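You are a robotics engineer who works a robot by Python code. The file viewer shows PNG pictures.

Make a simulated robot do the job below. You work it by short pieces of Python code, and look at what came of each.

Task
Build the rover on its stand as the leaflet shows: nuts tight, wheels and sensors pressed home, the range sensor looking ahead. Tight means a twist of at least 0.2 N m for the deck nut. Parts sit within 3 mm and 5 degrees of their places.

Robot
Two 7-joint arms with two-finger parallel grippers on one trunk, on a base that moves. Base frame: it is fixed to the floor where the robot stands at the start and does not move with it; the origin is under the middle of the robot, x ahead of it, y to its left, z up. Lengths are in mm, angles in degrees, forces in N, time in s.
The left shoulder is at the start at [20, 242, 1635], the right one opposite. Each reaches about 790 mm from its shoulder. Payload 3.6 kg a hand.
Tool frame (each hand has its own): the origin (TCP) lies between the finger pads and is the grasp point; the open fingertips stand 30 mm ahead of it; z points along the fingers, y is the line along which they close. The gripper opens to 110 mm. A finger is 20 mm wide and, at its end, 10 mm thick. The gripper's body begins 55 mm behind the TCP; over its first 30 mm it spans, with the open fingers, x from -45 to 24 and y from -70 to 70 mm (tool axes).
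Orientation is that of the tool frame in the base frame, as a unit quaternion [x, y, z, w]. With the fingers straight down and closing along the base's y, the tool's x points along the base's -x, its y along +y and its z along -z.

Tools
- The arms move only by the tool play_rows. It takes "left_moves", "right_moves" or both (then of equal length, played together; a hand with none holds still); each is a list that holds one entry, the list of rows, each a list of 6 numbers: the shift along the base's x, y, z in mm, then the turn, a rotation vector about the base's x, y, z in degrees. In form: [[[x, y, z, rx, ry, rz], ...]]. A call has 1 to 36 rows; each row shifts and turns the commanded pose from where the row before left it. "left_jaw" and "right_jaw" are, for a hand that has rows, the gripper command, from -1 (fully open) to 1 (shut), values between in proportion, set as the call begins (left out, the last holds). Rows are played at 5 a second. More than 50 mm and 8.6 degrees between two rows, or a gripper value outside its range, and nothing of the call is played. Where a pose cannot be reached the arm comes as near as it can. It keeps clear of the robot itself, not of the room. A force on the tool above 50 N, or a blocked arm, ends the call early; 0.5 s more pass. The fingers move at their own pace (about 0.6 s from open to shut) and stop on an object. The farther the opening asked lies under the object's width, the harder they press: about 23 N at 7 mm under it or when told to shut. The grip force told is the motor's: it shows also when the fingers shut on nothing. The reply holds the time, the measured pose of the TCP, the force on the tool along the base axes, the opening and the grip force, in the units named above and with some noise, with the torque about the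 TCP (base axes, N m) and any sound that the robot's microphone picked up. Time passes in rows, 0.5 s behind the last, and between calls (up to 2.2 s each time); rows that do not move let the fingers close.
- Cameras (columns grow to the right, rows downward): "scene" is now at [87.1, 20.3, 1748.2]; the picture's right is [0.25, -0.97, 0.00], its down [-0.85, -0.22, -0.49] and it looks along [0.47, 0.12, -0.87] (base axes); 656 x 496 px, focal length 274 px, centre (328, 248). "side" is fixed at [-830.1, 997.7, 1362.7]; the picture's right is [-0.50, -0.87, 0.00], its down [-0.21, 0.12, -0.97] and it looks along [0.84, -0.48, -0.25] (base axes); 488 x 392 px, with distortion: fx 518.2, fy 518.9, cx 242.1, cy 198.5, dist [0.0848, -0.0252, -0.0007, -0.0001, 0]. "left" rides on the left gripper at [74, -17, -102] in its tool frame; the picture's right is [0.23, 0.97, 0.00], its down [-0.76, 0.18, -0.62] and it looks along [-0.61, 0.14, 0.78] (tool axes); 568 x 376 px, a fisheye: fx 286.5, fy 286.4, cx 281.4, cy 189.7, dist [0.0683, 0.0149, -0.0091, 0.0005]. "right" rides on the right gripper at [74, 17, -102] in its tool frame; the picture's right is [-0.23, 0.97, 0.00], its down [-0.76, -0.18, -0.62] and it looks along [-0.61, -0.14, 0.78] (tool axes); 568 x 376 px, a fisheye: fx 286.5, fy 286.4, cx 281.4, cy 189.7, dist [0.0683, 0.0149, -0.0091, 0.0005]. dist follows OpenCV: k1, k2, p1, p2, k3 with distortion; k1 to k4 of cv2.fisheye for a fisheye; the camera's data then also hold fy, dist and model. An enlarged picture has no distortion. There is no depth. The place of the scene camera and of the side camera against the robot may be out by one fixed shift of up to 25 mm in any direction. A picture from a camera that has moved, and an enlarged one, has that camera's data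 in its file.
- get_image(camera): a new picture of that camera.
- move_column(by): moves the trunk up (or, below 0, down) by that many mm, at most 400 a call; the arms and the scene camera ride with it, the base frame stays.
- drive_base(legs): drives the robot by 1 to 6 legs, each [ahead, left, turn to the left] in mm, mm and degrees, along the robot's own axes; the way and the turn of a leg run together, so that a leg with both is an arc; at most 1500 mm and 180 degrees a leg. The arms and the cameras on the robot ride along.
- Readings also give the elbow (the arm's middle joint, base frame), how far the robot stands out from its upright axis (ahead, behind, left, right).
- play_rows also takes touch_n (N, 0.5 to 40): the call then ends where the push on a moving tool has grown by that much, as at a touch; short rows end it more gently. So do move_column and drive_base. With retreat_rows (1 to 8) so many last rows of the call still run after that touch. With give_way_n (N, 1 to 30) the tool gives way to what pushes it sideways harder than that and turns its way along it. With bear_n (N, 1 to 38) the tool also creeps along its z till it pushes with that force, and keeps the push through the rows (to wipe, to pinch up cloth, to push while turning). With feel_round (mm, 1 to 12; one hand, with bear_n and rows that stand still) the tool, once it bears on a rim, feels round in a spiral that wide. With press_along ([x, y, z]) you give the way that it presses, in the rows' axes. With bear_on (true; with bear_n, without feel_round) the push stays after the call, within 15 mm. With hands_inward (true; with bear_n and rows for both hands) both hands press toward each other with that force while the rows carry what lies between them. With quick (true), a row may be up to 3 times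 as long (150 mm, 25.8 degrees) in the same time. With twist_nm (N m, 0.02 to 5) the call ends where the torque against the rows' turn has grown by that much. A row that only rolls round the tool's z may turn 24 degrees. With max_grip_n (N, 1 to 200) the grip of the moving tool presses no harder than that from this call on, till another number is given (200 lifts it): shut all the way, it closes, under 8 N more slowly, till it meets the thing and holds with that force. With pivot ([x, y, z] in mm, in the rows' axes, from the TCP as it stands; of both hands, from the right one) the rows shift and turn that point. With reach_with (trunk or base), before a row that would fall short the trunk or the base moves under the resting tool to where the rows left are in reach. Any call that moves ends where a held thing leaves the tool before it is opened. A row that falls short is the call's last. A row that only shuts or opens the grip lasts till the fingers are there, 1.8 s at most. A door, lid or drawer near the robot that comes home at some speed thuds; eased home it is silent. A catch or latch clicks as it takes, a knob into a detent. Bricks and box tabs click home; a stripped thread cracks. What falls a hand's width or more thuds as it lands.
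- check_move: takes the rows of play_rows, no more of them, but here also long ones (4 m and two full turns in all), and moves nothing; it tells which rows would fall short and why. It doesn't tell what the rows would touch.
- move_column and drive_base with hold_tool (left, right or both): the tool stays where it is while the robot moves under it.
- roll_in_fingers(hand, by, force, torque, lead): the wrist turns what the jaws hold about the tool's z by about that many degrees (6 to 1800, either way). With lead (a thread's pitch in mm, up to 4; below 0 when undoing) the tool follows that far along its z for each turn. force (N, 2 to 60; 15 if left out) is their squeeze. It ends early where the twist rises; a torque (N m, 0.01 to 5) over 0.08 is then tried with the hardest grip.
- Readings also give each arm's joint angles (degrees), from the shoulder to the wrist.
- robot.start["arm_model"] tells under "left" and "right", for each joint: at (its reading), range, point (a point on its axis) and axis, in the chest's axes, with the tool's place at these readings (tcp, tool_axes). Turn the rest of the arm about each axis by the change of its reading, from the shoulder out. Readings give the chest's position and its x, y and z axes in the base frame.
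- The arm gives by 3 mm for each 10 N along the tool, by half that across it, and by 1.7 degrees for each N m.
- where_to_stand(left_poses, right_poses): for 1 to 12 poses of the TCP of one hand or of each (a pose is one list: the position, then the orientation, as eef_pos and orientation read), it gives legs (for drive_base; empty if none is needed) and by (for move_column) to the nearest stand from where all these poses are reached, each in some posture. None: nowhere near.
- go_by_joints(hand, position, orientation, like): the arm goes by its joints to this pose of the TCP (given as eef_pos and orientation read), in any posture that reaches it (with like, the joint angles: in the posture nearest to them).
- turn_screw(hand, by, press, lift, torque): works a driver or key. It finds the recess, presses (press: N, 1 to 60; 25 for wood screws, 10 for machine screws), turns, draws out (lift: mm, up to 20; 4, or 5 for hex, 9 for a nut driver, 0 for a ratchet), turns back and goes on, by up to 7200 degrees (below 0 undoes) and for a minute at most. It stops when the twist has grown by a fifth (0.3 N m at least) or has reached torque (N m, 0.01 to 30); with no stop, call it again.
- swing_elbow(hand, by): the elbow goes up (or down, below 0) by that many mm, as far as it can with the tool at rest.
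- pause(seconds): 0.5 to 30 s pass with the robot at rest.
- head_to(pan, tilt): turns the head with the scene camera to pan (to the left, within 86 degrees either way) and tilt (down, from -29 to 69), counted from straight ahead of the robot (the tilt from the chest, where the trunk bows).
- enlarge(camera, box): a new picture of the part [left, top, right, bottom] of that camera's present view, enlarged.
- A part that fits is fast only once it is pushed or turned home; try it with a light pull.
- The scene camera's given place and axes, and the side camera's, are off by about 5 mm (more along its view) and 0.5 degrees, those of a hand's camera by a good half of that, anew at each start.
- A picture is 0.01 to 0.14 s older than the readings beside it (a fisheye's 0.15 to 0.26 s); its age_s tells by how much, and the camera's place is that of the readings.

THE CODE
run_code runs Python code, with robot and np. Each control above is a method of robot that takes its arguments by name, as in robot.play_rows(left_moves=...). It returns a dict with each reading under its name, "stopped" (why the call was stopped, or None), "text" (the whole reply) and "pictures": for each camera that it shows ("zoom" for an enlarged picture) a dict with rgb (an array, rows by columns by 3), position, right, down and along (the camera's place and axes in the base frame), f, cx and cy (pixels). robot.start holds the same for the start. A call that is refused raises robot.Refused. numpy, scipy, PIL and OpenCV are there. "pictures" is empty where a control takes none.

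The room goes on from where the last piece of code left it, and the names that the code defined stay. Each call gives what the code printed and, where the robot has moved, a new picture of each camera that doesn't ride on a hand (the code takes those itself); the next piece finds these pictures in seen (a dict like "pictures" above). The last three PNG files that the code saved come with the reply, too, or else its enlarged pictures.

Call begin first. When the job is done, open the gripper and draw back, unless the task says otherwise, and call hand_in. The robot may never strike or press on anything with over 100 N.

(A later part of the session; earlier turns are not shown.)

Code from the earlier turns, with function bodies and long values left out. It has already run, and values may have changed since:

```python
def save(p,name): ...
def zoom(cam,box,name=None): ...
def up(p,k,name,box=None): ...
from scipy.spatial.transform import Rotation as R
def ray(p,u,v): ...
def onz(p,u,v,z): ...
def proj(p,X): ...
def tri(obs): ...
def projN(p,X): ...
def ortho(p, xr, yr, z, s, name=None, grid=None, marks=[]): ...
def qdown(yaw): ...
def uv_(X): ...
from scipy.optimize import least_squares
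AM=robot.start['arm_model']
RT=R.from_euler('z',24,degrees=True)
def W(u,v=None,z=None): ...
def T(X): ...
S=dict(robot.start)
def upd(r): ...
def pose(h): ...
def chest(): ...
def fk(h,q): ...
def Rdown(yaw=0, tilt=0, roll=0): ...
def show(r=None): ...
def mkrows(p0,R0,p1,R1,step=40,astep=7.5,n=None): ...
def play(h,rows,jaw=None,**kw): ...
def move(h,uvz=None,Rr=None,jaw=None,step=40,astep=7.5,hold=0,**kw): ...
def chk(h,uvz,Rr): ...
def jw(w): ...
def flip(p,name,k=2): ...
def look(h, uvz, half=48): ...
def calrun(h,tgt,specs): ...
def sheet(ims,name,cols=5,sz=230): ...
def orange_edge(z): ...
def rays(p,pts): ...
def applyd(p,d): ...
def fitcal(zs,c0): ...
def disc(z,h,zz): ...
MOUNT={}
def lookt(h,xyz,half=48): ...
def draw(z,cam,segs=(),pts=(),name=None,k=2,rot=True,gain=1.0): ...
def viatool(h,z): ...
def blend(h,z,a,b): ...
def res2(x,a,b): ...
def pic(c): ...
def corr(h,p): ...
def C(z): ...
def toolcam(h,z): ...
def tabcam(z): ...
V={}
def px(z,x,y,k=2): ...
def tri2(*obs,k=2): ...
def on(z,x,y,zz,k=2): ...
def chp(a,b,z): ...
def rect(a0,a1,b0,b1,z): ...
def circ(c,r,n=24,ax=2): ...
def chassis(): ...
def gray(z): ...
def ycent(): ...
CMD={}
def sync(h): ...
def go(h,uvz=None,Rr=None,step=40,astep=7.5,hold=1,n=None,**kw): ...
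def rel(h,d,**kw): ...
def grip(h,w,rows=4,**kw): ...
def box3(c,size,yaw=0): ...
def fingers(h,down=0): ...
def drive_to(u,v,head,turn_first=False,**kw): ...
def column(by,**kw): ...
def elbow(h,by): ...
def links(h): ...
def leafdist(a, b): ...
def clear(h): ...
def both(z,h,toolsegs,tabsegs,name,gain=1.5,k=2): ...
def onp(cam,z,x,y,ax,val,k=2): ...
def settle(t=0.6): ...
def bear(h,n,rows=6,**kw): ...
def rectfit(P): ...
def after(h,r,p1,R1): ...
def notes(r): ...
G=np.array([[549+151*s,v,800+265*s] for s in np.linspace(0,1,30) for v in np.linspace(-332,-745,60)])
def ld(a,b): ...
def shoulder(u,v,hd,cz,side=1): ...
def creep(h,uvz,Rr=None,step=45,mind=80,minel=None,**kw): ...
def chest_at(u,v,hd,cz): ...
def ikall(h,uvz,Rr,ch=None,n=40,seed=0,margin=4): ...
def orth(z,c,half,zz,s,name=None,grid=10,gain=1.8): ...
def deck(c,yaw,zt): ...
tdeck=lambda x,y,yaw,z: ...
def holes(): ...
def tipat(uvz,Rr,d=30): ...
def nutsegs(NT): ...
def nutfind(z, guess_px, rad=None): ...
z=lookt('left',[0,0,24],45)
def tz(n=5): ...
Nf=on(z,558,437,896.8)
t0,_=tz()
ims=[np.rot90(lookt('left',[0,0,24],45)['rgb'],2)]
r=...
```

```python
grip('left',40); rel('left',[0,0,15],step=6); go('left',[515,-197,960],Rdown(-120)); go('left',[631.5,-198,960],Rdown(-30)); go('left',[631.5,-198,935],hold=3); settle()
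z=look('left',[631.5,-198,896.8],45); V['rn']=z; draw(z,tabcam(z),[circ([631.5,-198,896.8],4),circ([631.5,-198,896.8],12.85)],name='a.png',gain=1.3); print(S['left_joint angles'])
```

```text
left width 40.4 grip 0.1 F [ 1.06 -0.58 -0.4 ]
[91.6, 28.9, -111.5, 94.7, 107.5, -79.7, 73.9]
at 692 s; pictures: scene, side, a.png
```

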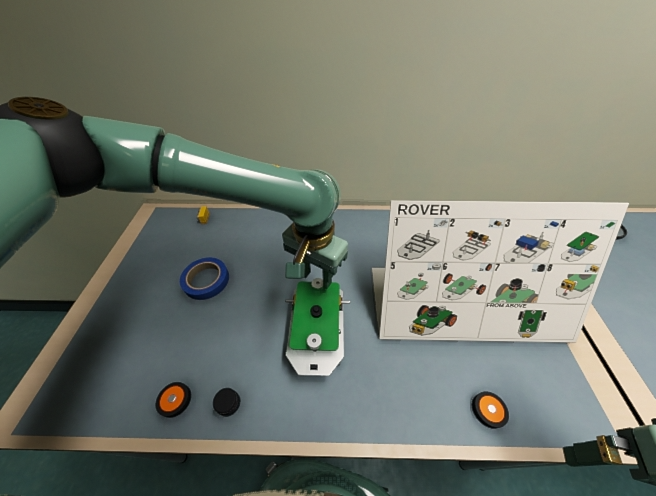

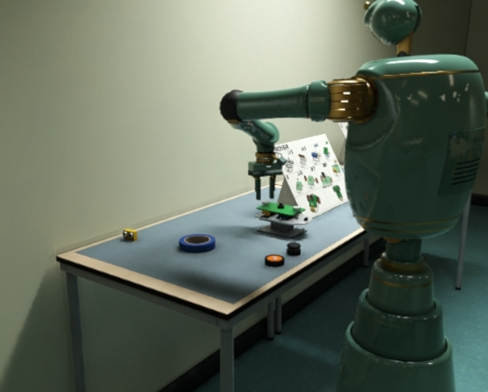

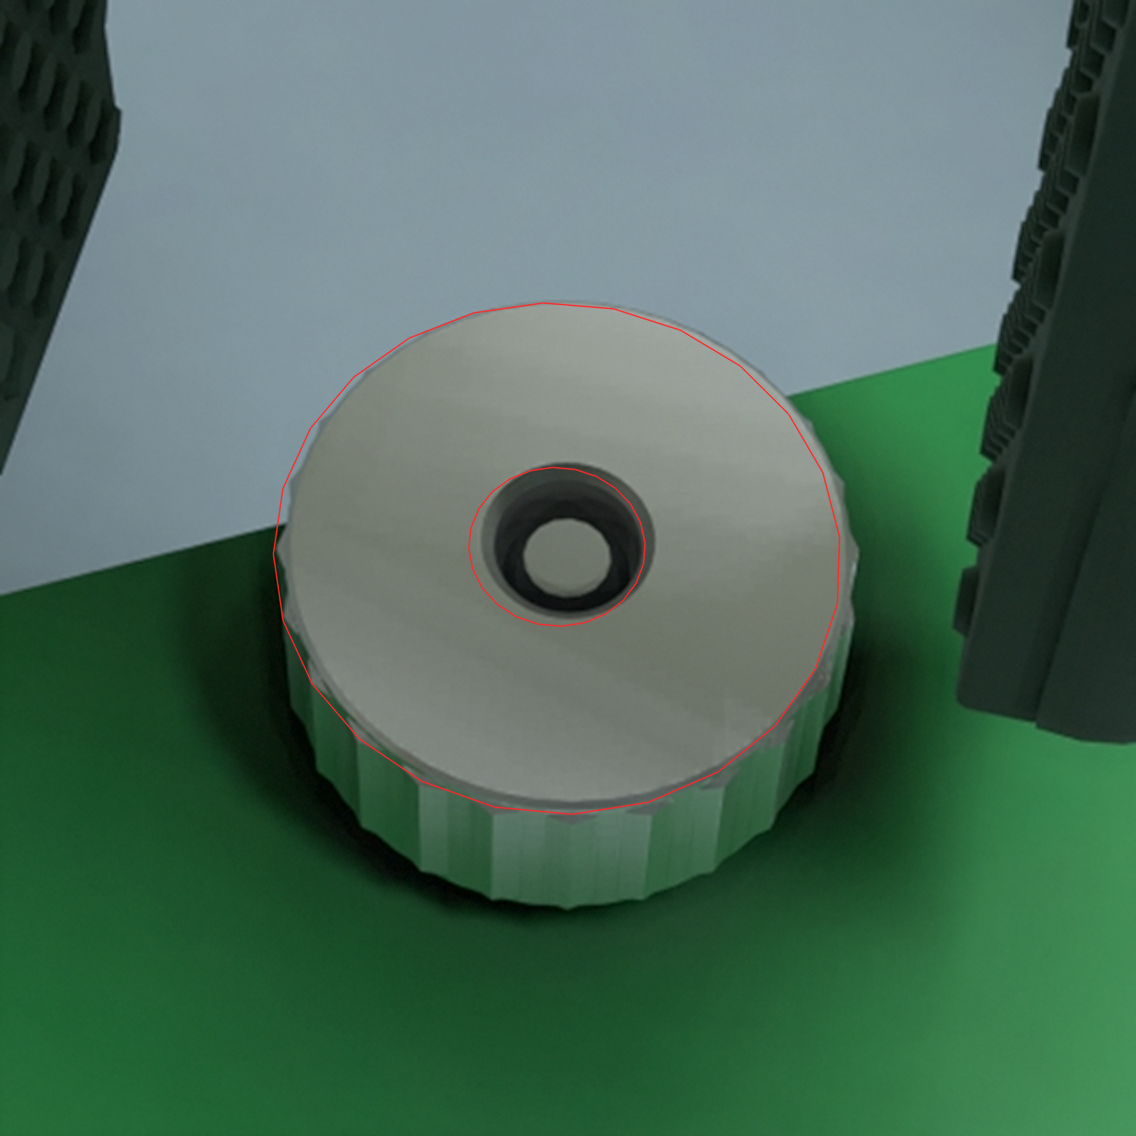

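```python
Nr=on(z,568,541,896.8); print(Nr)
go('left',[Nr[0]-.2,Nr[1]-.2,915.5],step=7,hold=3); settle(); print(T(pose('left')[0]))
grip('left',None,rows=7)
ims=[np.rot90(lookt('left',[0,0,24],45)['rgb'],2)]
for i in range(5):
    m0,f=tz(2); j0=S['left_joint angles'][6]
    r=play('left',[[0,0,0,0,0,-1]]*25,twist_nm=float(np.clip(0.35-m0[2],.15,.35))); notes(r); print('start Mz',m0[2],f,'turned',j0-S['left_joint angles'][6],r['left_wrist_torque'],S['left_grip_width'])
    ims.append(np.rot90(lookt('left',[0,0,24],45)['rgb'],2))
    if r['stopped']: break
sync('left'); sheet([im[300:500,184:384] for im in ims],'a.png',3,380)
```

```text
[ 631.54 -198.56  896.8 ]
[ 630.21 -199.58  916.5 ]
left width 24.5 grip 23.8 F [-0.48  1.64  0.2 ]
start Mz -0.015 [0.06 1.73 0.  ] turned 23.700000000000003 [-0.01, 0.04, 0.25] 24.6
start Mz 0.08 [-0.84  4.26  4.5 ] turned 24.7 [0.13, -0.08, 0.11] 24.6
start Mz 0.095 [ 3.84  2.12 -0.1 ] turned 23.900000000000002 [0.05, -0.01, 0.26] 24.7
start Mz 0.095 [4.13 0.3  1.  ] turned 24.0 [0.0, -0.02, 0.22] 24.7
STOPPED: stopped in row 8 (left hand): the torque grew by the amount asked; the commanded pose is now the measured one
start Mz 0.11 [ 2.5   0.69 -0.7 ] turned 6.599999999999998 [-0.02, -0.06, -0.08] 24.5
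at 736 s; pictures: scene, side, a.png
```

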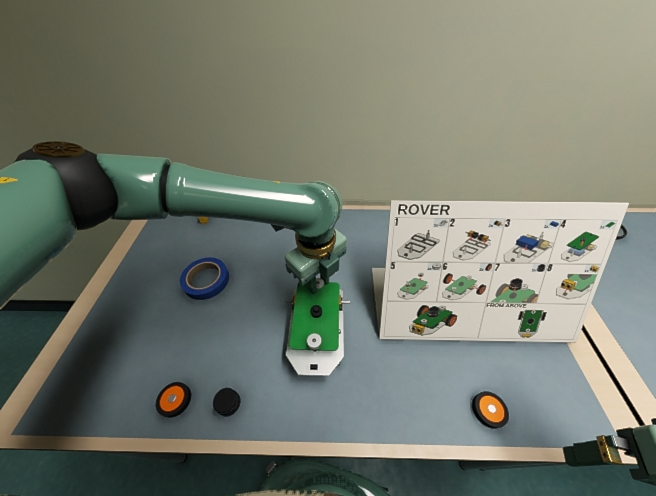

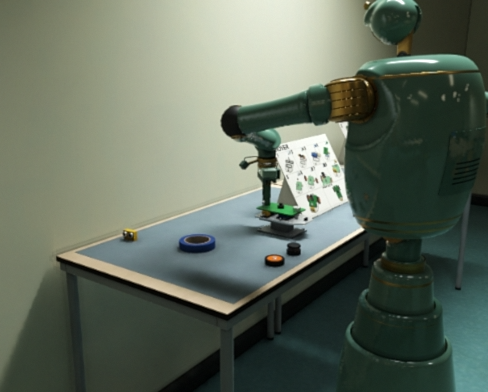

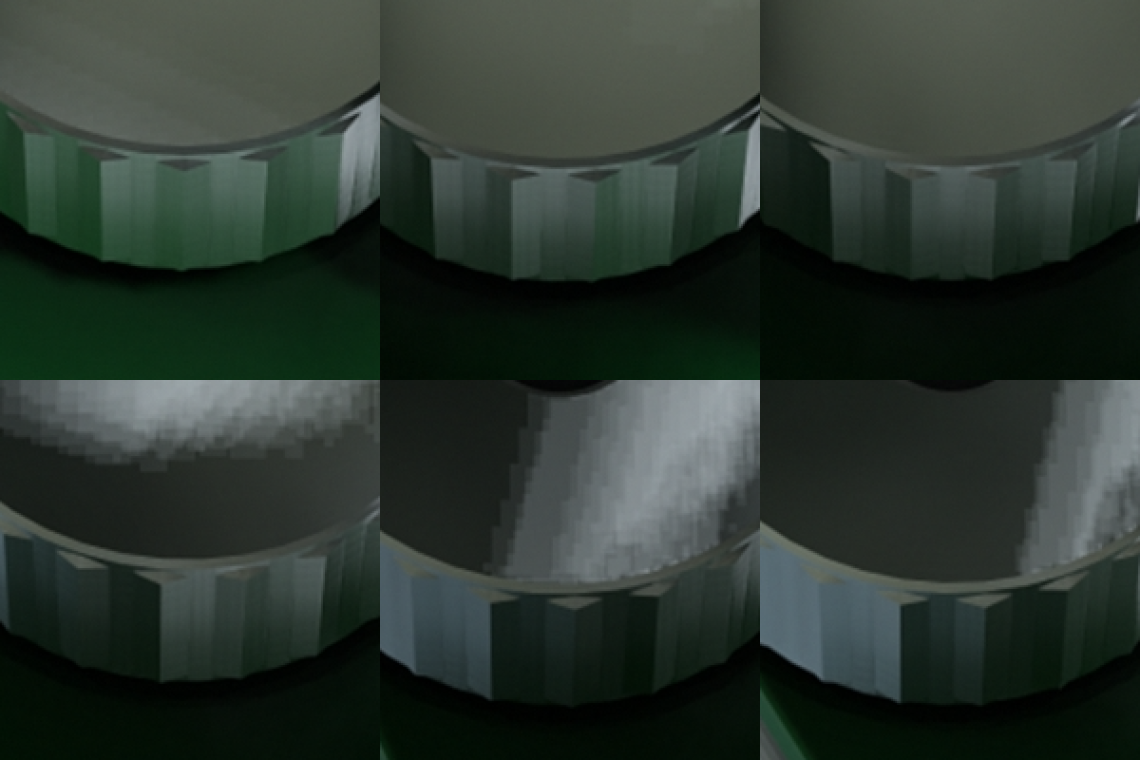

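```python
grip('left',40); rel('left',[0,0,15],step=6); go('left',[625,-197,960],Rdown(-90)); go('left',[507.8,-197.7,960],Rdown(-30)); go('left',[507.8,-197.7,935],hold=3); settle()
z=look('left',[507.8,-197.7,896.8],45); draw(z,tabcam(z),[circ([507.8,-197.7,896.8],4),circ([507.8,-197.7,896.8],12.85)],name='b.png',gain=1.3,k=1)
go('left',[507.8,-197.7,915.5],step=7,hold=3,touch_n=5); settle(); print(T(pose('left')[0]))
grip('left',None,rows=7)
ims=[np.rot90(lookt('left',[0,0,24],45)['rgb'],2)]
for i in range(5):
    m0,f=tz(1); j0=S['left_joint angles'][6]
    r=play('left',[[0,0,0,0,0,-1]]*8,twist_nm=float(np.clip(0.42-m0[2],.15,.42))); notes(r); print('start Mz',m0[2],f,'turned',j0-S['left_joint angles'][6],r['left_wrist_torque'],S['left_grip_width'])
    ims.append(np.rot90(lookt('left',[0,0,24],45)['rgb'],2))
    if r['stopped']: break
sync('left'); sheet([im[300:500,184:384] for im in ims],'a.png',3,380)
```

```text
left width 40.6 grip 0.1 F [0.12 0.27 0.6 ]
[ 509.37 -198.33  917.6 ]
left width 24.7 grip 23.8 F [-0.53 -1.19 -0.4 ]
start Mz -0.02 [ 0.25 -0.66  0.1 ] turned 7.700000000000003 [-0.03, -0.01, 0.18] 24.7
start Mz 0.15 [-0.09  1.03  0.9 ] turned 7.099999999999994 [-0.19, 0.1, 0.18] 24.5
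start Mz 0.19 [ 1.4  -1.28  3.9 ] turned 8.099999999999994 [-0.13, 0.04, 0.21] 24.9
start Mz 0.11 [-3.54 -1.82  1.4 ] turned 7.200000000000003 [-0.03, 0.02, 0.17] 25.1
start Mz 0.11 [1.49 0.65 0.9 ] turned 8.400000000000006 [-0.12, 0.03, 0.07] 25.0
at 763 s; pictures: scene, side, b.png, a.png
```

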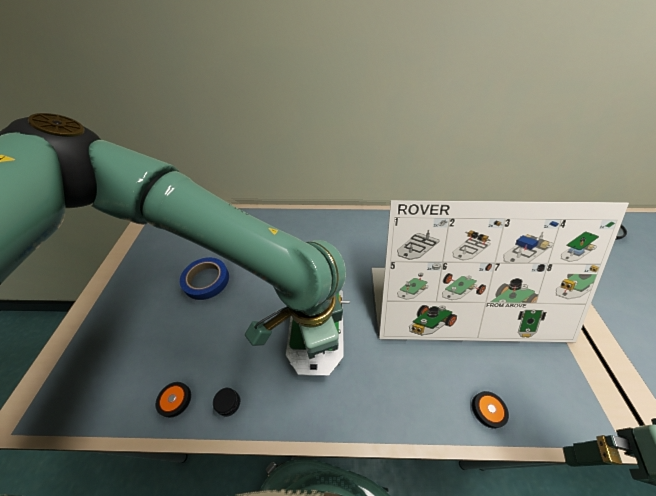

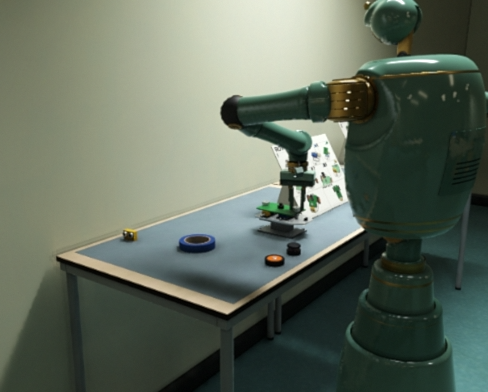

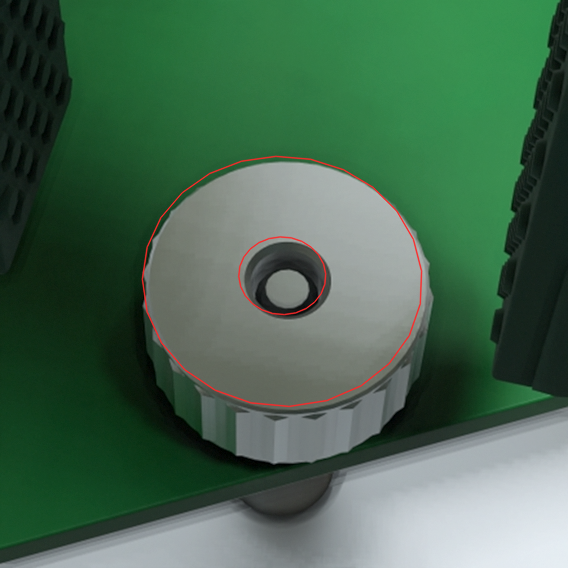

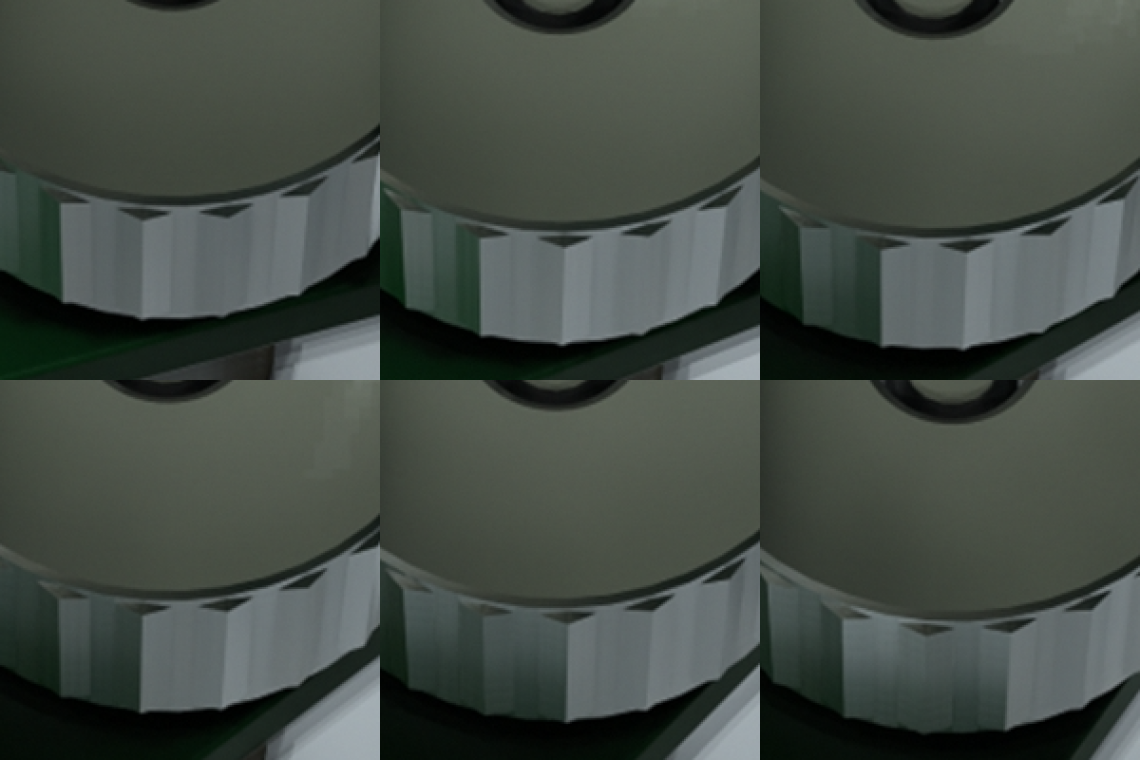

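```python
grip('left',42); rel('left',[0,0,15],step=6); go('left',[505,-190,965]); go('left',[500,-40,965],Rdown(-45),jaw=-1)
def wheelR(side,phi,th):
    # side +1: left wheel (pushed toward -v); returns tool orientation
    a=np.array([0,-side,0.]); n=np.array([-np.sin(np.radians(phi)),0,np.cos(np.radians(phi))]); c,s=np.cos(np.radians(th)),np.sin(np.radians(th))
    zt=a*c-n*s; xt=a*s+n*c; return RT*R.from_matrix(np.array([xt,np.cross(zt,xt),zt]).T)
def wheelT(th): return np.array([10,0,30.])-6*np.array([np.sin(np.radians(th)),0,np.cos(np.radians(th))])
def boxpts(x,y,z,n=5): return np.array([[a,b,c] for a in np.linspace(*x,n) for b in np.linspace(*y,2*n) for c in np.linspace(*z,n)])
def handpts(h,w):
    sg=-1 if h=='left' else 1
    P=[boxpts((-10,10),(s*w/2,s*(w/2+10)),(5,30),3) for s in(-1,1)]+[boxpts((-12,12),(s*w/2,s*(w/2+17)),(-55,5),3) for s in(-1,1)]
    P+=[boxpts((-28,28),(-72,72),(-112,-55)),boxpts((-65,-28),(-25,25),(-130,-70)),boxpts((-45,45),(-45,45),(-240,-112)),boxpts((55,112),(sg*17-24,sg*17+24),(-140,-88))]
    return np.vstack(P)
PN=np.array([-.87,0,.495])
def handclear(h,uvz,Rr,w):
    P=np.array(uvz)+(RT.inv()*Rr).apply(handpts(h,w)); d=np.linalg.norm(P[:,None,:]-G[None,::1,:],axis=2).min()
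    return round(P[:,2].min()-800.5),round(d)
for th in(40,50):
  for phi in(50,60,70):
    Rr=wheelR(-1,phi,th); P=np.array([603.3,-282,866.5])-T(Rr.apply(wheelT(th))); print('right',th,phi,P,'table/leaflet clearance',handclear('right',P,Rr,70))
for h,side,v in(('left',1,-115),('right',-1,-280)):
    Rr=wheelR(side,60,50); P=np.array([603.3,v,866.5])-T(Rr.apply(wheelT(50))); print(h)
    for q,s,e,w in sorted(ikall(h,P,Rr,n=14),key=lambda a:a[2][2]): print(q.round(),e.round(),w.round())
```

```text
left width 41.5 grip 0.0 F [ 0.16 -0.62 -0.1 ]
right 40 50 [ 594.4  -305.41  873.97] table/leaflet clearance (22, 0)
right 40 60 [ 593.23 -305.41  872.31] table/leaflet clearance (16, 1)
right 40 70 [ 592.38 -305.41  870.48] table/leaflet clearance (7, 1)
right 50 50 [ 590.62 -302.94  877.14] table/leaflet clearance (23, 6)
right 50 60 [ 588.96 -302.94  874.78] table/leaflet clearance (21, 14)
right 50 70 [ 587.74 -302.94  872.16] table/leaflet clearance (12, 6)
left
[-11. -16.  27. 113.  78. -76.  56.] [186. -53. 966.] [463.  28. 948.]
[ -19.   17.    1.  113. -127.   37. -132.] [189. 115. 981.] [463.  29. 947.]
[ -17.   34.  -12.  113. -134.   19. -102.] [ 229.  186. 1012.] [463.  28. 947.]
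[-17.  35. -13. 113.  54. -18.  90.] [ 232.  189. 1014.] [463.  28. 948.]
[-15.  40. -18. 113.  39. -14. 106.] [ 248.  206. 1026.] [463.  28. 948.]
[  -3.   55.  -39.  113.  -38.  -16. -164.] [ 311.  242. 1069.] [463.  28. 947.]
[  1.  57. -46. 113. 125.  19.  18.] [ 326.  247. 1079.] [463.  28. 948.]
[  45.   64. -101.  113.  -52.  -43. -116.] [ 420.  241. 1139.] [463.  28. 947.]
right
[  2. -19.  -2.  94.  64. -71.  55.] [ 180. -368.  970.] [ 463. -423.  948.]
[ 28.  25. -62.  94.  44. -19. 108.] [ 242. -602. 1002.] [ 463. -423.  948.]
[  34.   27.  -70.   94. -158.   16.  -62.] [ 258. -616. 1016.] [ 463. -423.  948.]
[  49.   30.  -91.   94.  -22.  -16. -168.] [ 305. -638. 1060.] [ 463. -423.  948.]
[  54.   29.  -98.   94.  -32.  -19. -151.] [ 320. -640. 1076.] [ 463. -423.  948.]
at 768 s; pictures: scene, side
```

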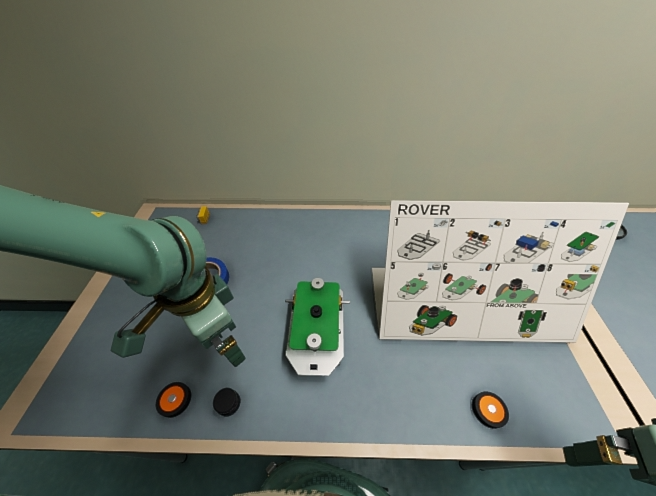

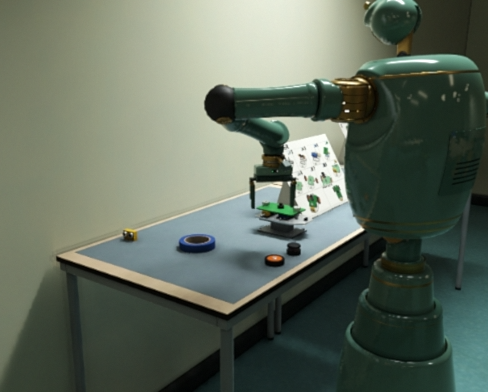

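```python
def ikfrom(h,uvz,Rr,q0,ch=None,margin=3):
    c,A=chest() if ch is None else ch; P=A.T@(W(uvz)-c); Rm=A.T@Rr.as_matrix(); rg=np.array(AM[h]['range']); lo,hi=rg[:,0]+margin,rg[:,1]-margin; q0=np.clip(q0,lo+.1,hi-.1)
    def f(q):
        p,M,_=fk(h,q); return np.r_[p-P,200*R.from_matrix(M@Rm.T).as_rotvec(),(q-q0)*.01]
    s=least_squares(f,q0,bounds=(lo,hi),max_nfev=60); pts=np.array([T(c+A@p) for p in fk(h,s.x)[2]])
    return s.x.round(),round(float(np.linalg.norm(s.fun[:6])),1),pts[3].round(),pts[5].round()
q0=np.array(S['left_joint angles']); print(q0)
for yaw in(-90,-45): Rr=Rdown(yaw,45); print('pick',yaw,ikfrom('left',np.array([422.6,66,808.5])-T(Rr.apply(wheelT(45))),Rr,q0))
for phi in(0,15,30,45):
    Rr=wheelR(1,phi,45); P=np.array([603.3,-118,866.5])-T(Rr.apply(wheelT(45)))
    print(phi,ikfrom('left',P,Rr,[45,60,-75,105,100,-50,130]),ikfrom('left',P,Rr,[45,60,-75,105,-60,50,-80]))
def handpts(h,w):
    sg=-1 if h=='left' else 1
    P=[boxpts((-10,10),(s*w/2,s*(w/2+10)),(5,30),3) for s in(-1,1)]+[boxpts((-12,12),(s*w/2,s*(w/2+17)),(-55,5),3) for s in(-1,1)]
    A=MOUNT[h][1]; cam=MOUNT[h][0]+boxpts((-19,19),(-19,19),(-36,2),3)@A.T
    P+=[boxpts((-27,27),(-72,72),(-112,-55)),boxpts((-63,-27),(-25,25),(-130,-72)),boxpts((-45,45),(-45,45),(-240,-112)),cam]
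    return np.vstack(P)
for th in(55,60,65,70):
    print(th,[(phi,handclear('right',np.array([603.3,-282,866.5])-T(wheelR(-1,phi,th).apply(wheelT(th))),wheelR(-1,phi,th),70)) for phi in(20,30,40,50,60)])
    Rr=Rdown(0,th); P=np.array([420,-522.7,808.5])-T(Rr.apply(wheelT(th)))+(RT.inv()*Rr).apply(handpts('right',70)[216:]); print('   pick: lowest over table',P[P[:,0]>330][:,2].min().round(),'lowest',P[:,2].min().round())
```

```text
[  98.6   63.7 -121.9  137.8   93.1  -83.4   70. ]
pick -90 (array([  77.,   87., -144.,  108.,  -12.,   28.,   21.]), 0.0, array([ 355.,  301., 1233.]), array([423., 214., 965.]))
pick -45 (array([  60.,   85., -144.,  121.,  -67.,  -45.,  142.]), 0.0, array([ 353.,  300., 1222.]), array([318., 171., 965.]))
0 (array([ 41.,  62., -69., 101., 116., -44., 127.]), 0.0, array([ 427.,  234., 1135.]), array([ 603.,   39., 1015.])) (array([ 49.,  63., -80., 101., -81.,  39., -77.]), 0.0, array([ 438.,  234., 1151.]), array([ 603.,   39., 1015.]))
15 (array([ 38.,  65., -70., 108.,  95., -27., 126.]), 0.0, array([ 412.,  247., 1141.]), array([ 565.,   39., 1010.])) (array([ 43.,  66., -77., 108., -97.,  25., -67.]), 0.0, array([ 419.,  247., 1149.]), array([ 565.,   39., 1010.]))
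30 (array([ 21.,  64., -56., 112.,  64., -19., 134.]), 0.0, array([ 379.,  253., 1118.]), array([529.,  39., 995.])) (array([  16.,   63.,  -50.,  112., -123.,   22.,  -60.]), 0.0, array([ 371.,  252., 1110.]), array([529.,  39., 995.]))
45 (array([ -2.,  54., -32., 113.,  53., -17., 120.]), 0.0, array([ 317.,  242., 1069.]), array([498.,  39., 972.])) (array([  44.,   67.,  -92.,  113.,  -48.,  -19., -120.]), 0.0, array([ 414.,  250., 1150.]), array([498.,  39., 971.]))
55 [(20, (40, 2)), (30, (34, 2)), (40, (28, 7)), (50, (24, 11)), (60, (21, 19))]
   pick: lowest over table 837.0 lowest 802.0
60 [(20, (41, 3)), (30, (35, 3)), (40, (29, 10)), (50, (25, 16)), (60, (22, 24))]
   pick: lowest over table 830.0 lowest 787.0
65 [(20, (43, 2)), (30, (36, 3)), (40, (31, 14)), (50, (26, 21)), (60, (23, 26))]
   pick: lowest over table 823.0 lowest 771.0
70 [(20, (44, 3)), (30, (38, 8)), (40, (32, 19)), (50, (27, 26)), (60, (24, 27))]
   pick: lowest over table 816.0 lowest 756.0
at 768 s; pictures: none, as the robot has not moved
```

```python
for yaw in(-105,-120,-135,-150): Rr=Rdown(yaw,45); print('pick',yaw,ikfrom('left',np.array([422.6,66,808.5])-T(Rr.apply(wheelT(45))),Rr,[50,70,-80,110,120,-50,-90]))
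go('left',[470,60,940],Rdown(-90)); go('left',[425,70,900],Rdown(-130),hold=3); settle(); clear('left')
z=look('left',[422.6,66,812],75); V['w1']=z; print(disc(z,'left',816.8))
draw(z,tabcam(z),[circ([422.6,66,816.3],30),circ([422.6,66,800.5],30)],name='a.png',gain=1.8);
```

```text
pick -105 (array([  31.,   86.,  -89.,  104.,  156.,  -41., -122.]), 0.0, array([ 354.,  299., 1219.]), array([461., 209., 965.]))
pick -120 (array([  34.,   82.,  -87.,  101.,  146.,  -55., -114.]), 0.0, array([ 366.,  292., 1204.]), array([497., 195., 965.]))
pick -135 (array([  39.,   78.,  -87.,   98.,  140.,  -68., -110.]), 0.0, array([ 381.,  282., 1189.]), array([528., 171., 965.]))
pick -150 (array([  43.,   73.,  -88.,   97.,  135.,  -80., -108.]), 0.0, array([ 399.,  269., 1175.]), array([551., 140., 965.]))
left shoulder [ 258.    4. 1266.] elbow [ 352.  303. 1243.] wrist [ 427.   68. 1091.] leaf dist upper/fore/hand 589 472 430 [84.3, 89.8, -128.9, 142.0, 67.7, -73.3, -32.5]
(array([421.51,  64.71, 816.8 ]), np.float64(20.807103292514157))
at 773 s; pictures: scene, side, a.png
```

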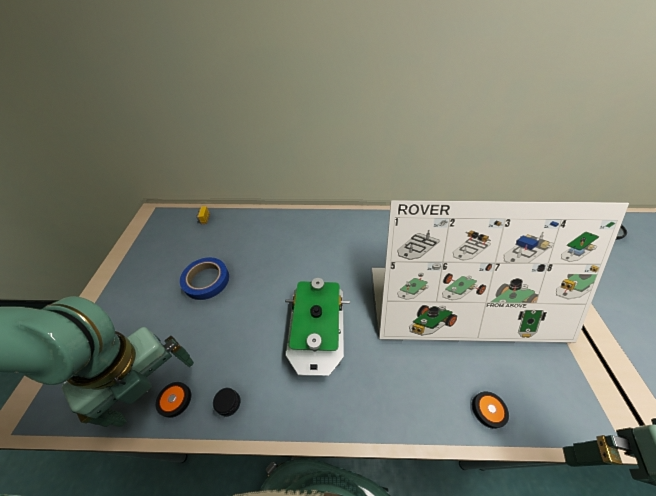

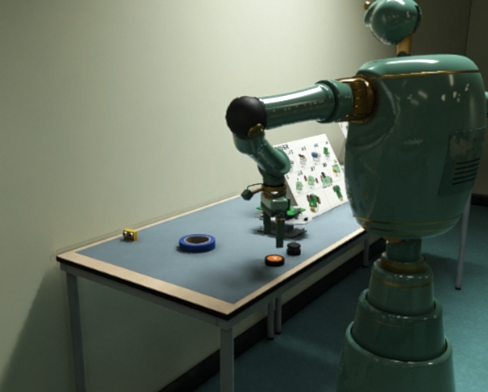

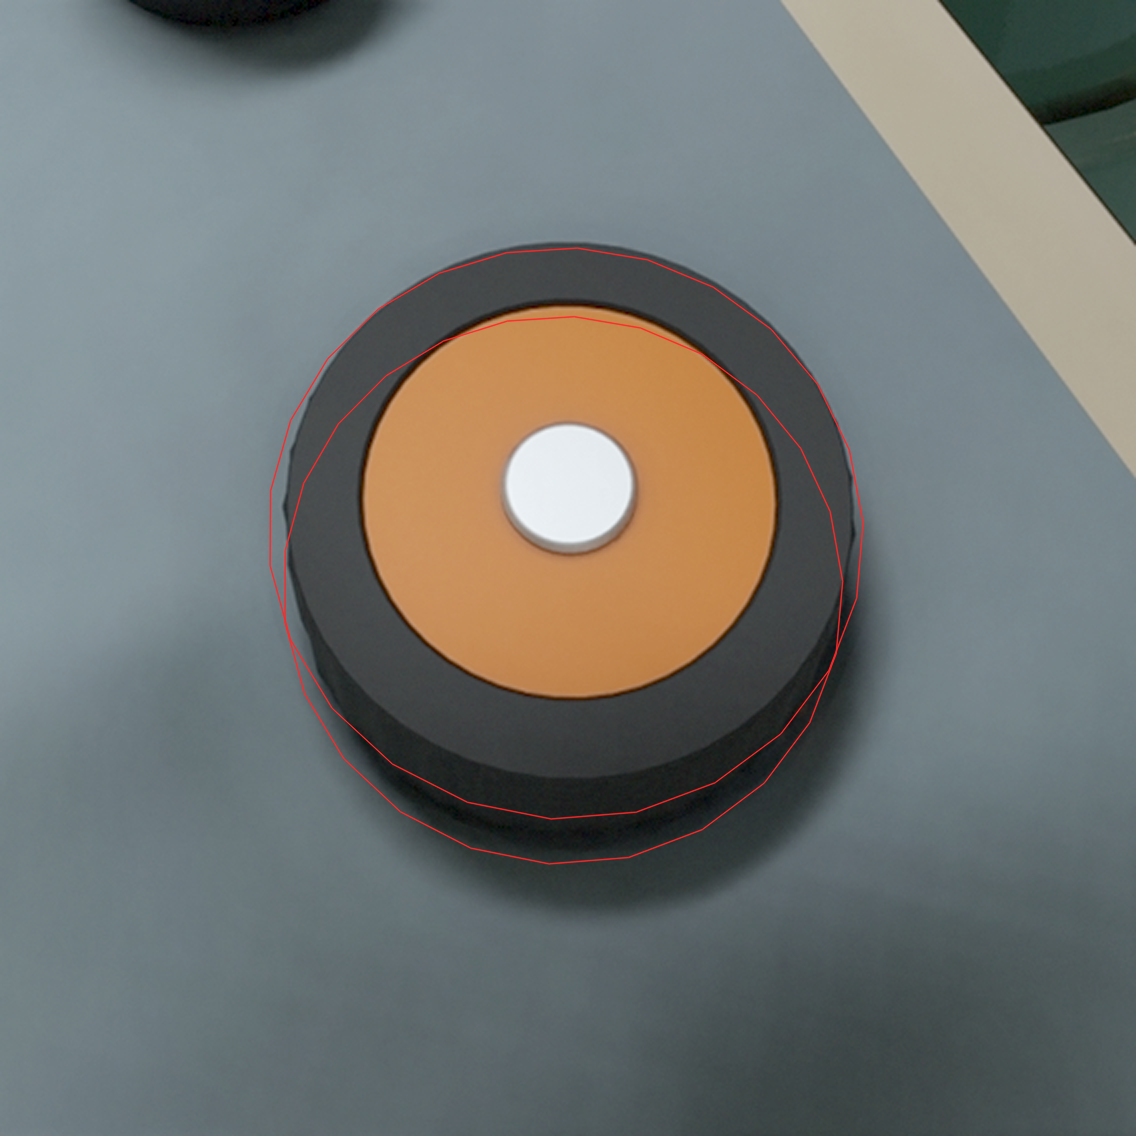

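```python
TH=45; Rr=Rdown(-130,TH); WC=np.array([422.0,65.3,808.7]); P=WC-T(Rr.apply(wheelT(TH))); print(P,chk('left',P+[0,0,70],Rr))
go('left',P+[0,0,70],Rr,jaw=jw(80),astep=6,hold=2); clear('left'); print(chk('left',P,Rr))
go('left',P+[0,0,22],step=15,hold=3); settle(); clear('left')
z=look('left',[422,65.3,812],90); V['w2']=z; print(disc(z,'left',816.8),z['tool'][0],T(CMD['left'][0]))
draw(z,tabcam(z),[circ([422,65.3,816.3],28.3),circ([422,65.3,800.5],28.3)],name='a.png',gain=1.8);
```

```text
[431.09  76.13 830.98] every row is in reach
left shoulder [ 258.    4. 1266.] elbow [ 356.  301. 1243.] wrist [ 519.  180. 1036.] leaf dist upper/fore/hand 589 531 435 [82.8, 89.0, -125.7, 110.9, 143.1, -68.0, -103.3]
every row is in reach
left shoulder [ 257.    5. 1263.] elbow [ 385.  288. 1222.] wrist [517. 181. 988.] leaf dist upper/fore/hand 589 527 429 [72.7, 81.8, -123.6, 103.6, 145.7, -60.2, -113.0]
(array([421.97,  65.99, 816.8 ]), np.float64(20.28347005529345)) [362.1 245.5 851.7] [430.96  76.39 852.57]
at 777 s; pictures: scene, side, a.png
```

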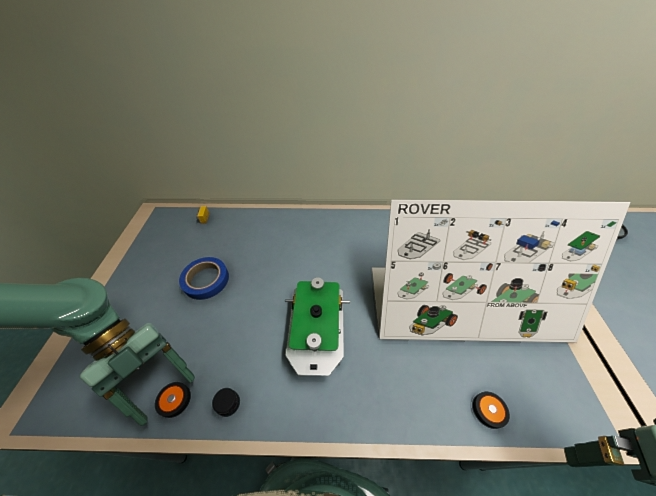

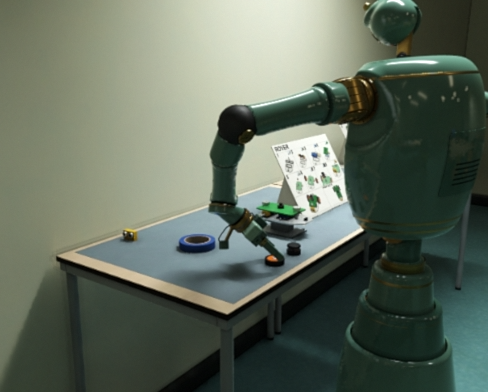

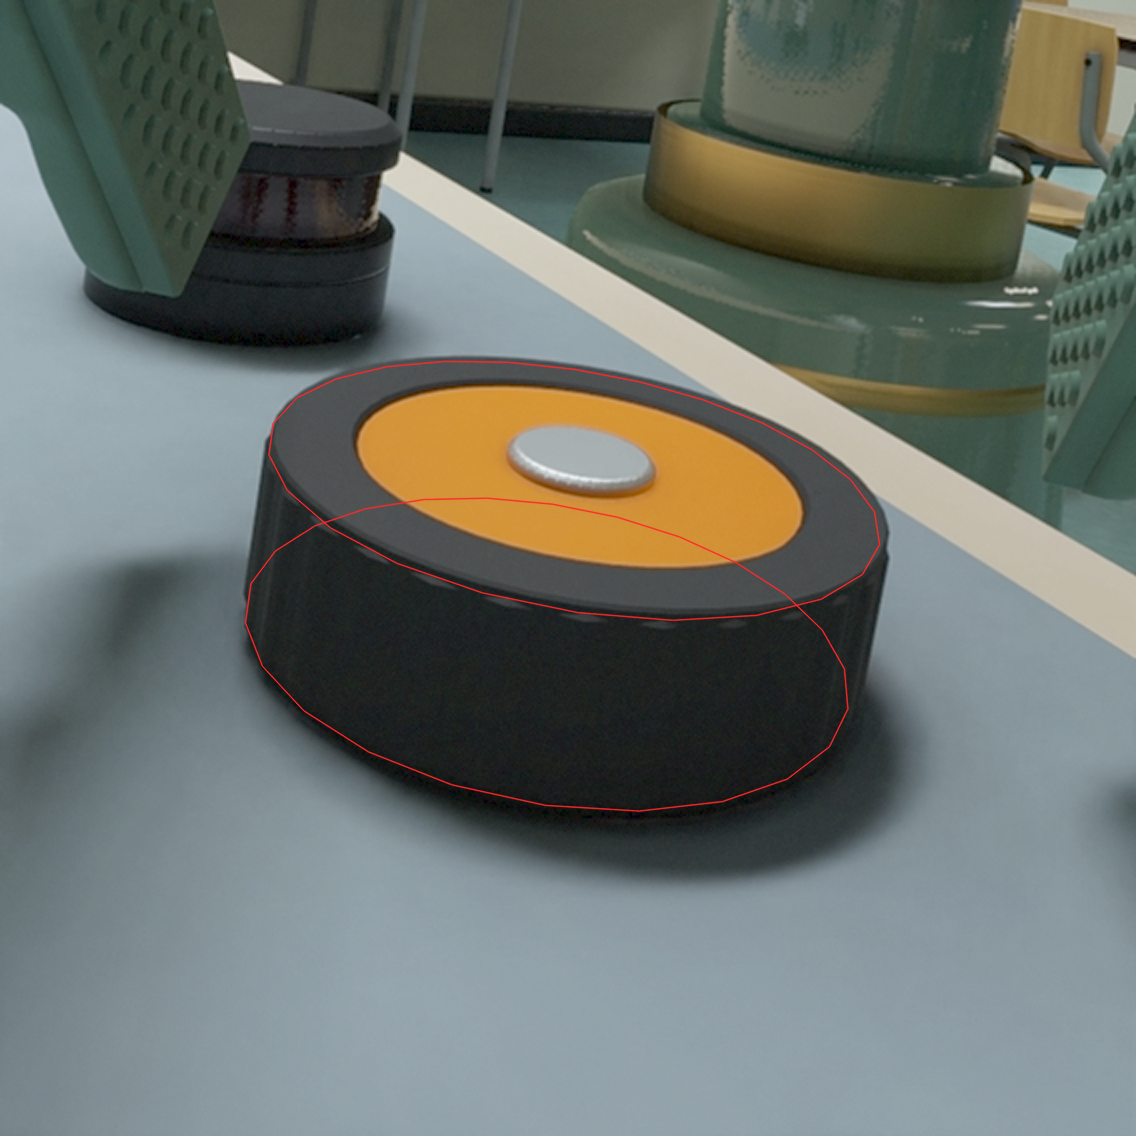

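```python
go('left',P,step=6,hold=3,touch_n=4); settle(); print(T(pose('left')[0]),S['left_contact_force'])
grip('left',None,rows=7,max_grip_n=200); settle(); PG=pose('left'); print(T(PG[0]))
zg=lookt('left',wheelT(TH),100)
rel('left',[0,0,15],step=5); rel('left',[0,0,100],step=25,hold=3); settle(); print(S['left_grip_width'],S['left_contact_force']); clear('left')
def wheelsegs(c,a,half=8):
    a=np.array(a,float); a/=np.linalg.norm(a); e1=np.cross(a,[0,1,0.] if abs(a[1])<.9 else [1,0,0.]); e1/=np.linalg.norm(e1); e2=np.cross(a,e1); t=np.linspace(0,2*np.pi,49)
    ring=lambda r,d: [np.array(c)+a*d+r*(np.cos(x)*e1+np.sin(x)*e2) for x in t]
    return [ring(28.3,-half),ring(28.3,half),ring(20.6,-half-.2),ring(3,half)]
WT=PG[1].inv().apply(W(WC-[0,0,.2])-PG[0]); WA=PG[1].inv().apply([0,0,-1]); print(WT,WA)
z=lookt('left',wheelT(TH),100); V['hw']=z
sheet([draw(q,toolcam('left',q),wheelsegs(WT,WA),k=1,gain=1.8) for q in(zg,z)],'a.png',2,568)
```

```text
[430.56  76.05 831.3 ] [0.3, 0.6, -0.4]
left width 55.8 grip 22.9 F [-0.29  0.57  0.5 ]
[431.54  78.02 831.7 ]
55.8 [-0.8, -0.8, -0.6]
left shoulder [ 257.    5. 1263.] elbow [ 325.  311. 1253.] wrist [ 518.  179. 1083.] leaf dist upper/fore/hand 589 538 443 [78.9, 95.7, -112.6, 117.6, 144.0, -77.4, -93.4]
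[ 5.14  0.86 27.64] [ 0.71 -0.    0.71]
at 786 s; pictures: scene, side, a.png
```

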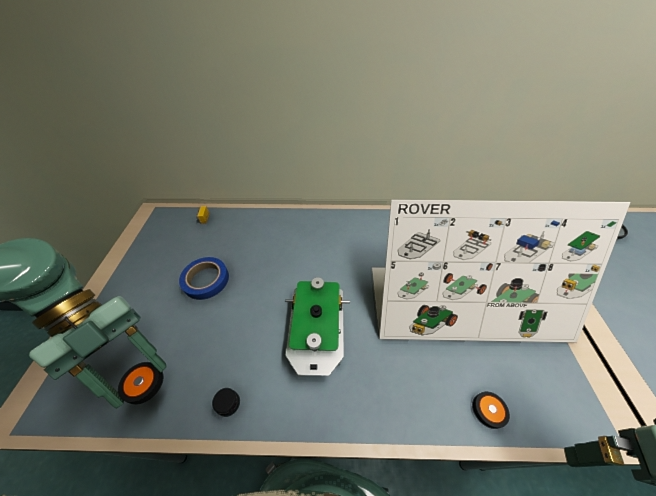

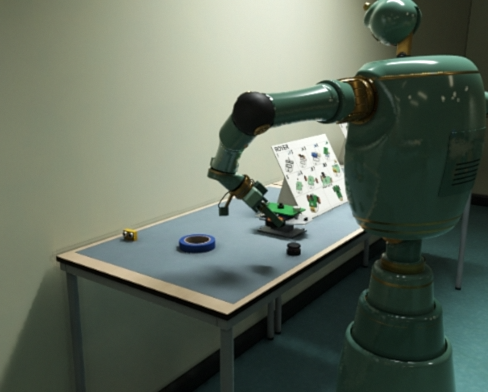

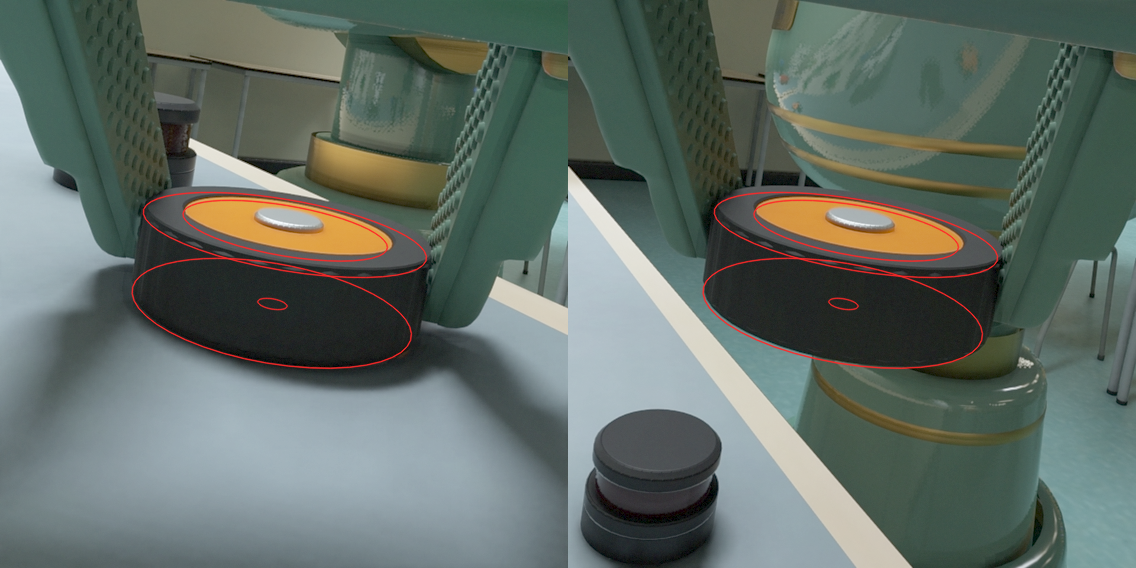

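```python
def fitdisc(z,cam,c0,a0,r=20.68,fixa=False):
    o,d=rays(cam,orange_edge(z)); a0=np.array(a0)/np.linalg.norm(a0); e1=np.cross(a0,[0,1,0.] if abs(a0[1])<.9 else [1,0,0.]); e1/=np.linalg.norm(e1); e2=np.cross(a0,e1)
    def res(x):
        a=a0+x[3]*e1+x[4]*e2; a/=np.linalg.norm(a); P=o+d*(((x[:3]-o)@a)/(d@a))[:,None]; v=P-x[:3]; rr=np.linalg.norm(v,axis=1)
        Q=x[:3]+v/rr[:,None]*r; e=np.linalg.norm(projN(cam,Q)-projN(cam,P),axis=1)*np.sign(rr-r)
        return np.r_[e,x[3:]*(1e4 if fixa else 1)]
    s=least_squares(res,np.r_[c0,0,0],loss='soft_l1',f_scale=.5); a=a0+s.x[3]*e1+s.x[4]*e2; a/=np.linalg.norm(a)
    return s.x[:3],a,np.std(s.fun).round(2),np.degrees(np.arccos(np.clip(a@a0,-1,1))).round(2)
z=lookt('left',WT-8*WA,55); V['hw2']=z
print(WT-8.2*WA); print(fitdisc(z,toolcam('left',z),WT-8.2*WA,WA)); print(fitdisc(z,toolcam('left',z),WT-8.2*WA,WA,fixa=True))
R1=Rdown(-90,45); go('left',[560,30,965],R1); 
R2=R1*R.from_euler('z',-90,degrees=True); R3=wheelR(1,0,45); print(chk('left',[560,30,965],R2))
go('left',None,R2); print(S['left_joint angles']); print(chk('left',[590,0,965],R3)); go('left',[590,0,965],R3,hold=2); clear('left')
```

```text
[-0.65  0.86 21.83]
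(array([-1.26,  0.3 , 20.8 ]), array([ 0.72, -0.  ,  0.7 ]), np.float64(0.91), np.float64(1.02))
(array([-2.86,  0.64, 23.39]), array([ 0.71, -0.  ,  0.71]), np.float64(3.25), np.float64(0.0))
every row is in reach
[74.7, 90.6, -102.1, 113.2, 143.0, -48.8, 17.1]
every row is in reach
left shoulder [ 256.    5. 1269.] elbow [ 389.  287. 1241.] wrist [ 590.  135. 1099.] leaf dist upper/fore/hand 592 481 336 [75.6, 82.7, -101.9, 108.7, 141.7, -47.0, 110.5]
at 794 s; pictures: scene, side, 988_zoom.png
```

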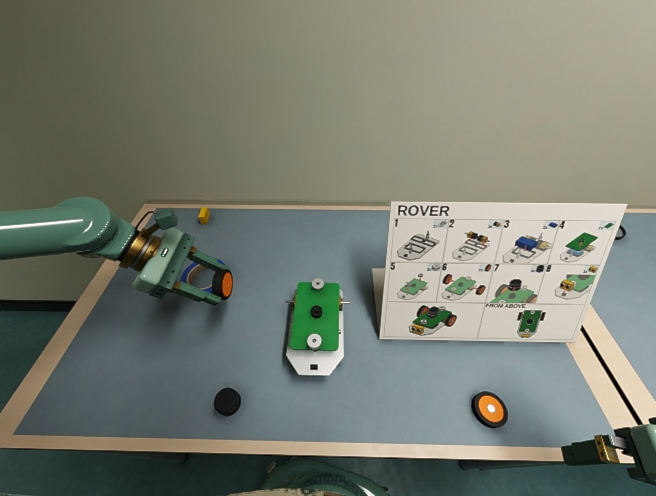

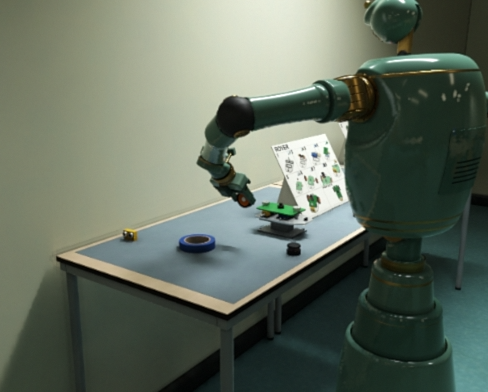

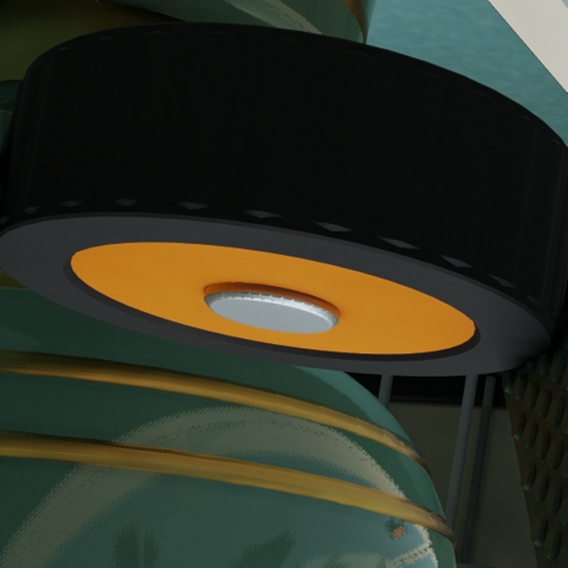

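```python
OC=np.array([-1.26,.3,20.8]); WA=np.array([.713,0,.701]); WA/=np.linalg.norm(WA); WH=OC+16.4*WA   # hole mouth in the tool frame
SH=np.array([603.5,-129.0,866.5])
P=SH+[0,35,0]-T(R3.apply(WH)); print(P)
go('left',P+[0,10,50]); go('left',P,step=15,hold=2); clear('left')
sync('right'); go('right',[400,-480,1010],Rdown(20)); print(chk('right',[540,-205,990],Rdown(90)))
go('right',[480,-290,1000],Rdown(70),jaw=-1); clear('right'); go('right',[560,-205,985],Rdown(90),hold=3); settle(); clear('right')
z=look('right',SH+[0,20,0],60); V['ow']=z; draw(z,tabcam(z),[circ(SH,3,ax=1),circ(SH+[0,35,0],3,ax=1)],name='a.png',gain=1.6)
z=look('left',SH+[0,10,0],85); both(z,'left',wheelsegs(OC+8.2*WA,WA),[circ(SH,3,ax=1),circ(SH-[0,19,0],3,ax=1)],'b.png',gain=1.6);
```

```text
[603.8  -63.78 881.96]
left shoulder [ 256.    5. 1269.] elbow [ 446.  241. 1190.] wrist [ 603.   70. 1017.] leaf dist upper/fore/hand 589 407 268 [65.5, 66.5, -101.3, 99.0, 137.3, -33.8, 105.8]
every row is in reach
right shoulder [ 140. -465. 1269.] elbow [ 397. -559. 1116.] wrist [ 476. -291. 1192.] leaf dist upper/fore/hand 289 261 167 [63.9, 10.7, -75.0, 111.7, 116.1, -137.9, 61.5]
right shoulder [ 140. -465. 1269.] elbow [ 410. -446. 1110.] wrist [ 560. -207. 1174.] leaf dist upper/fore/hand 274 210 149 [61.0, -10.2, -68.2, 78.7, 100.9, -135.7, 23.5]
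at 804 s; pictures: scene, side, a.png, b.png
```

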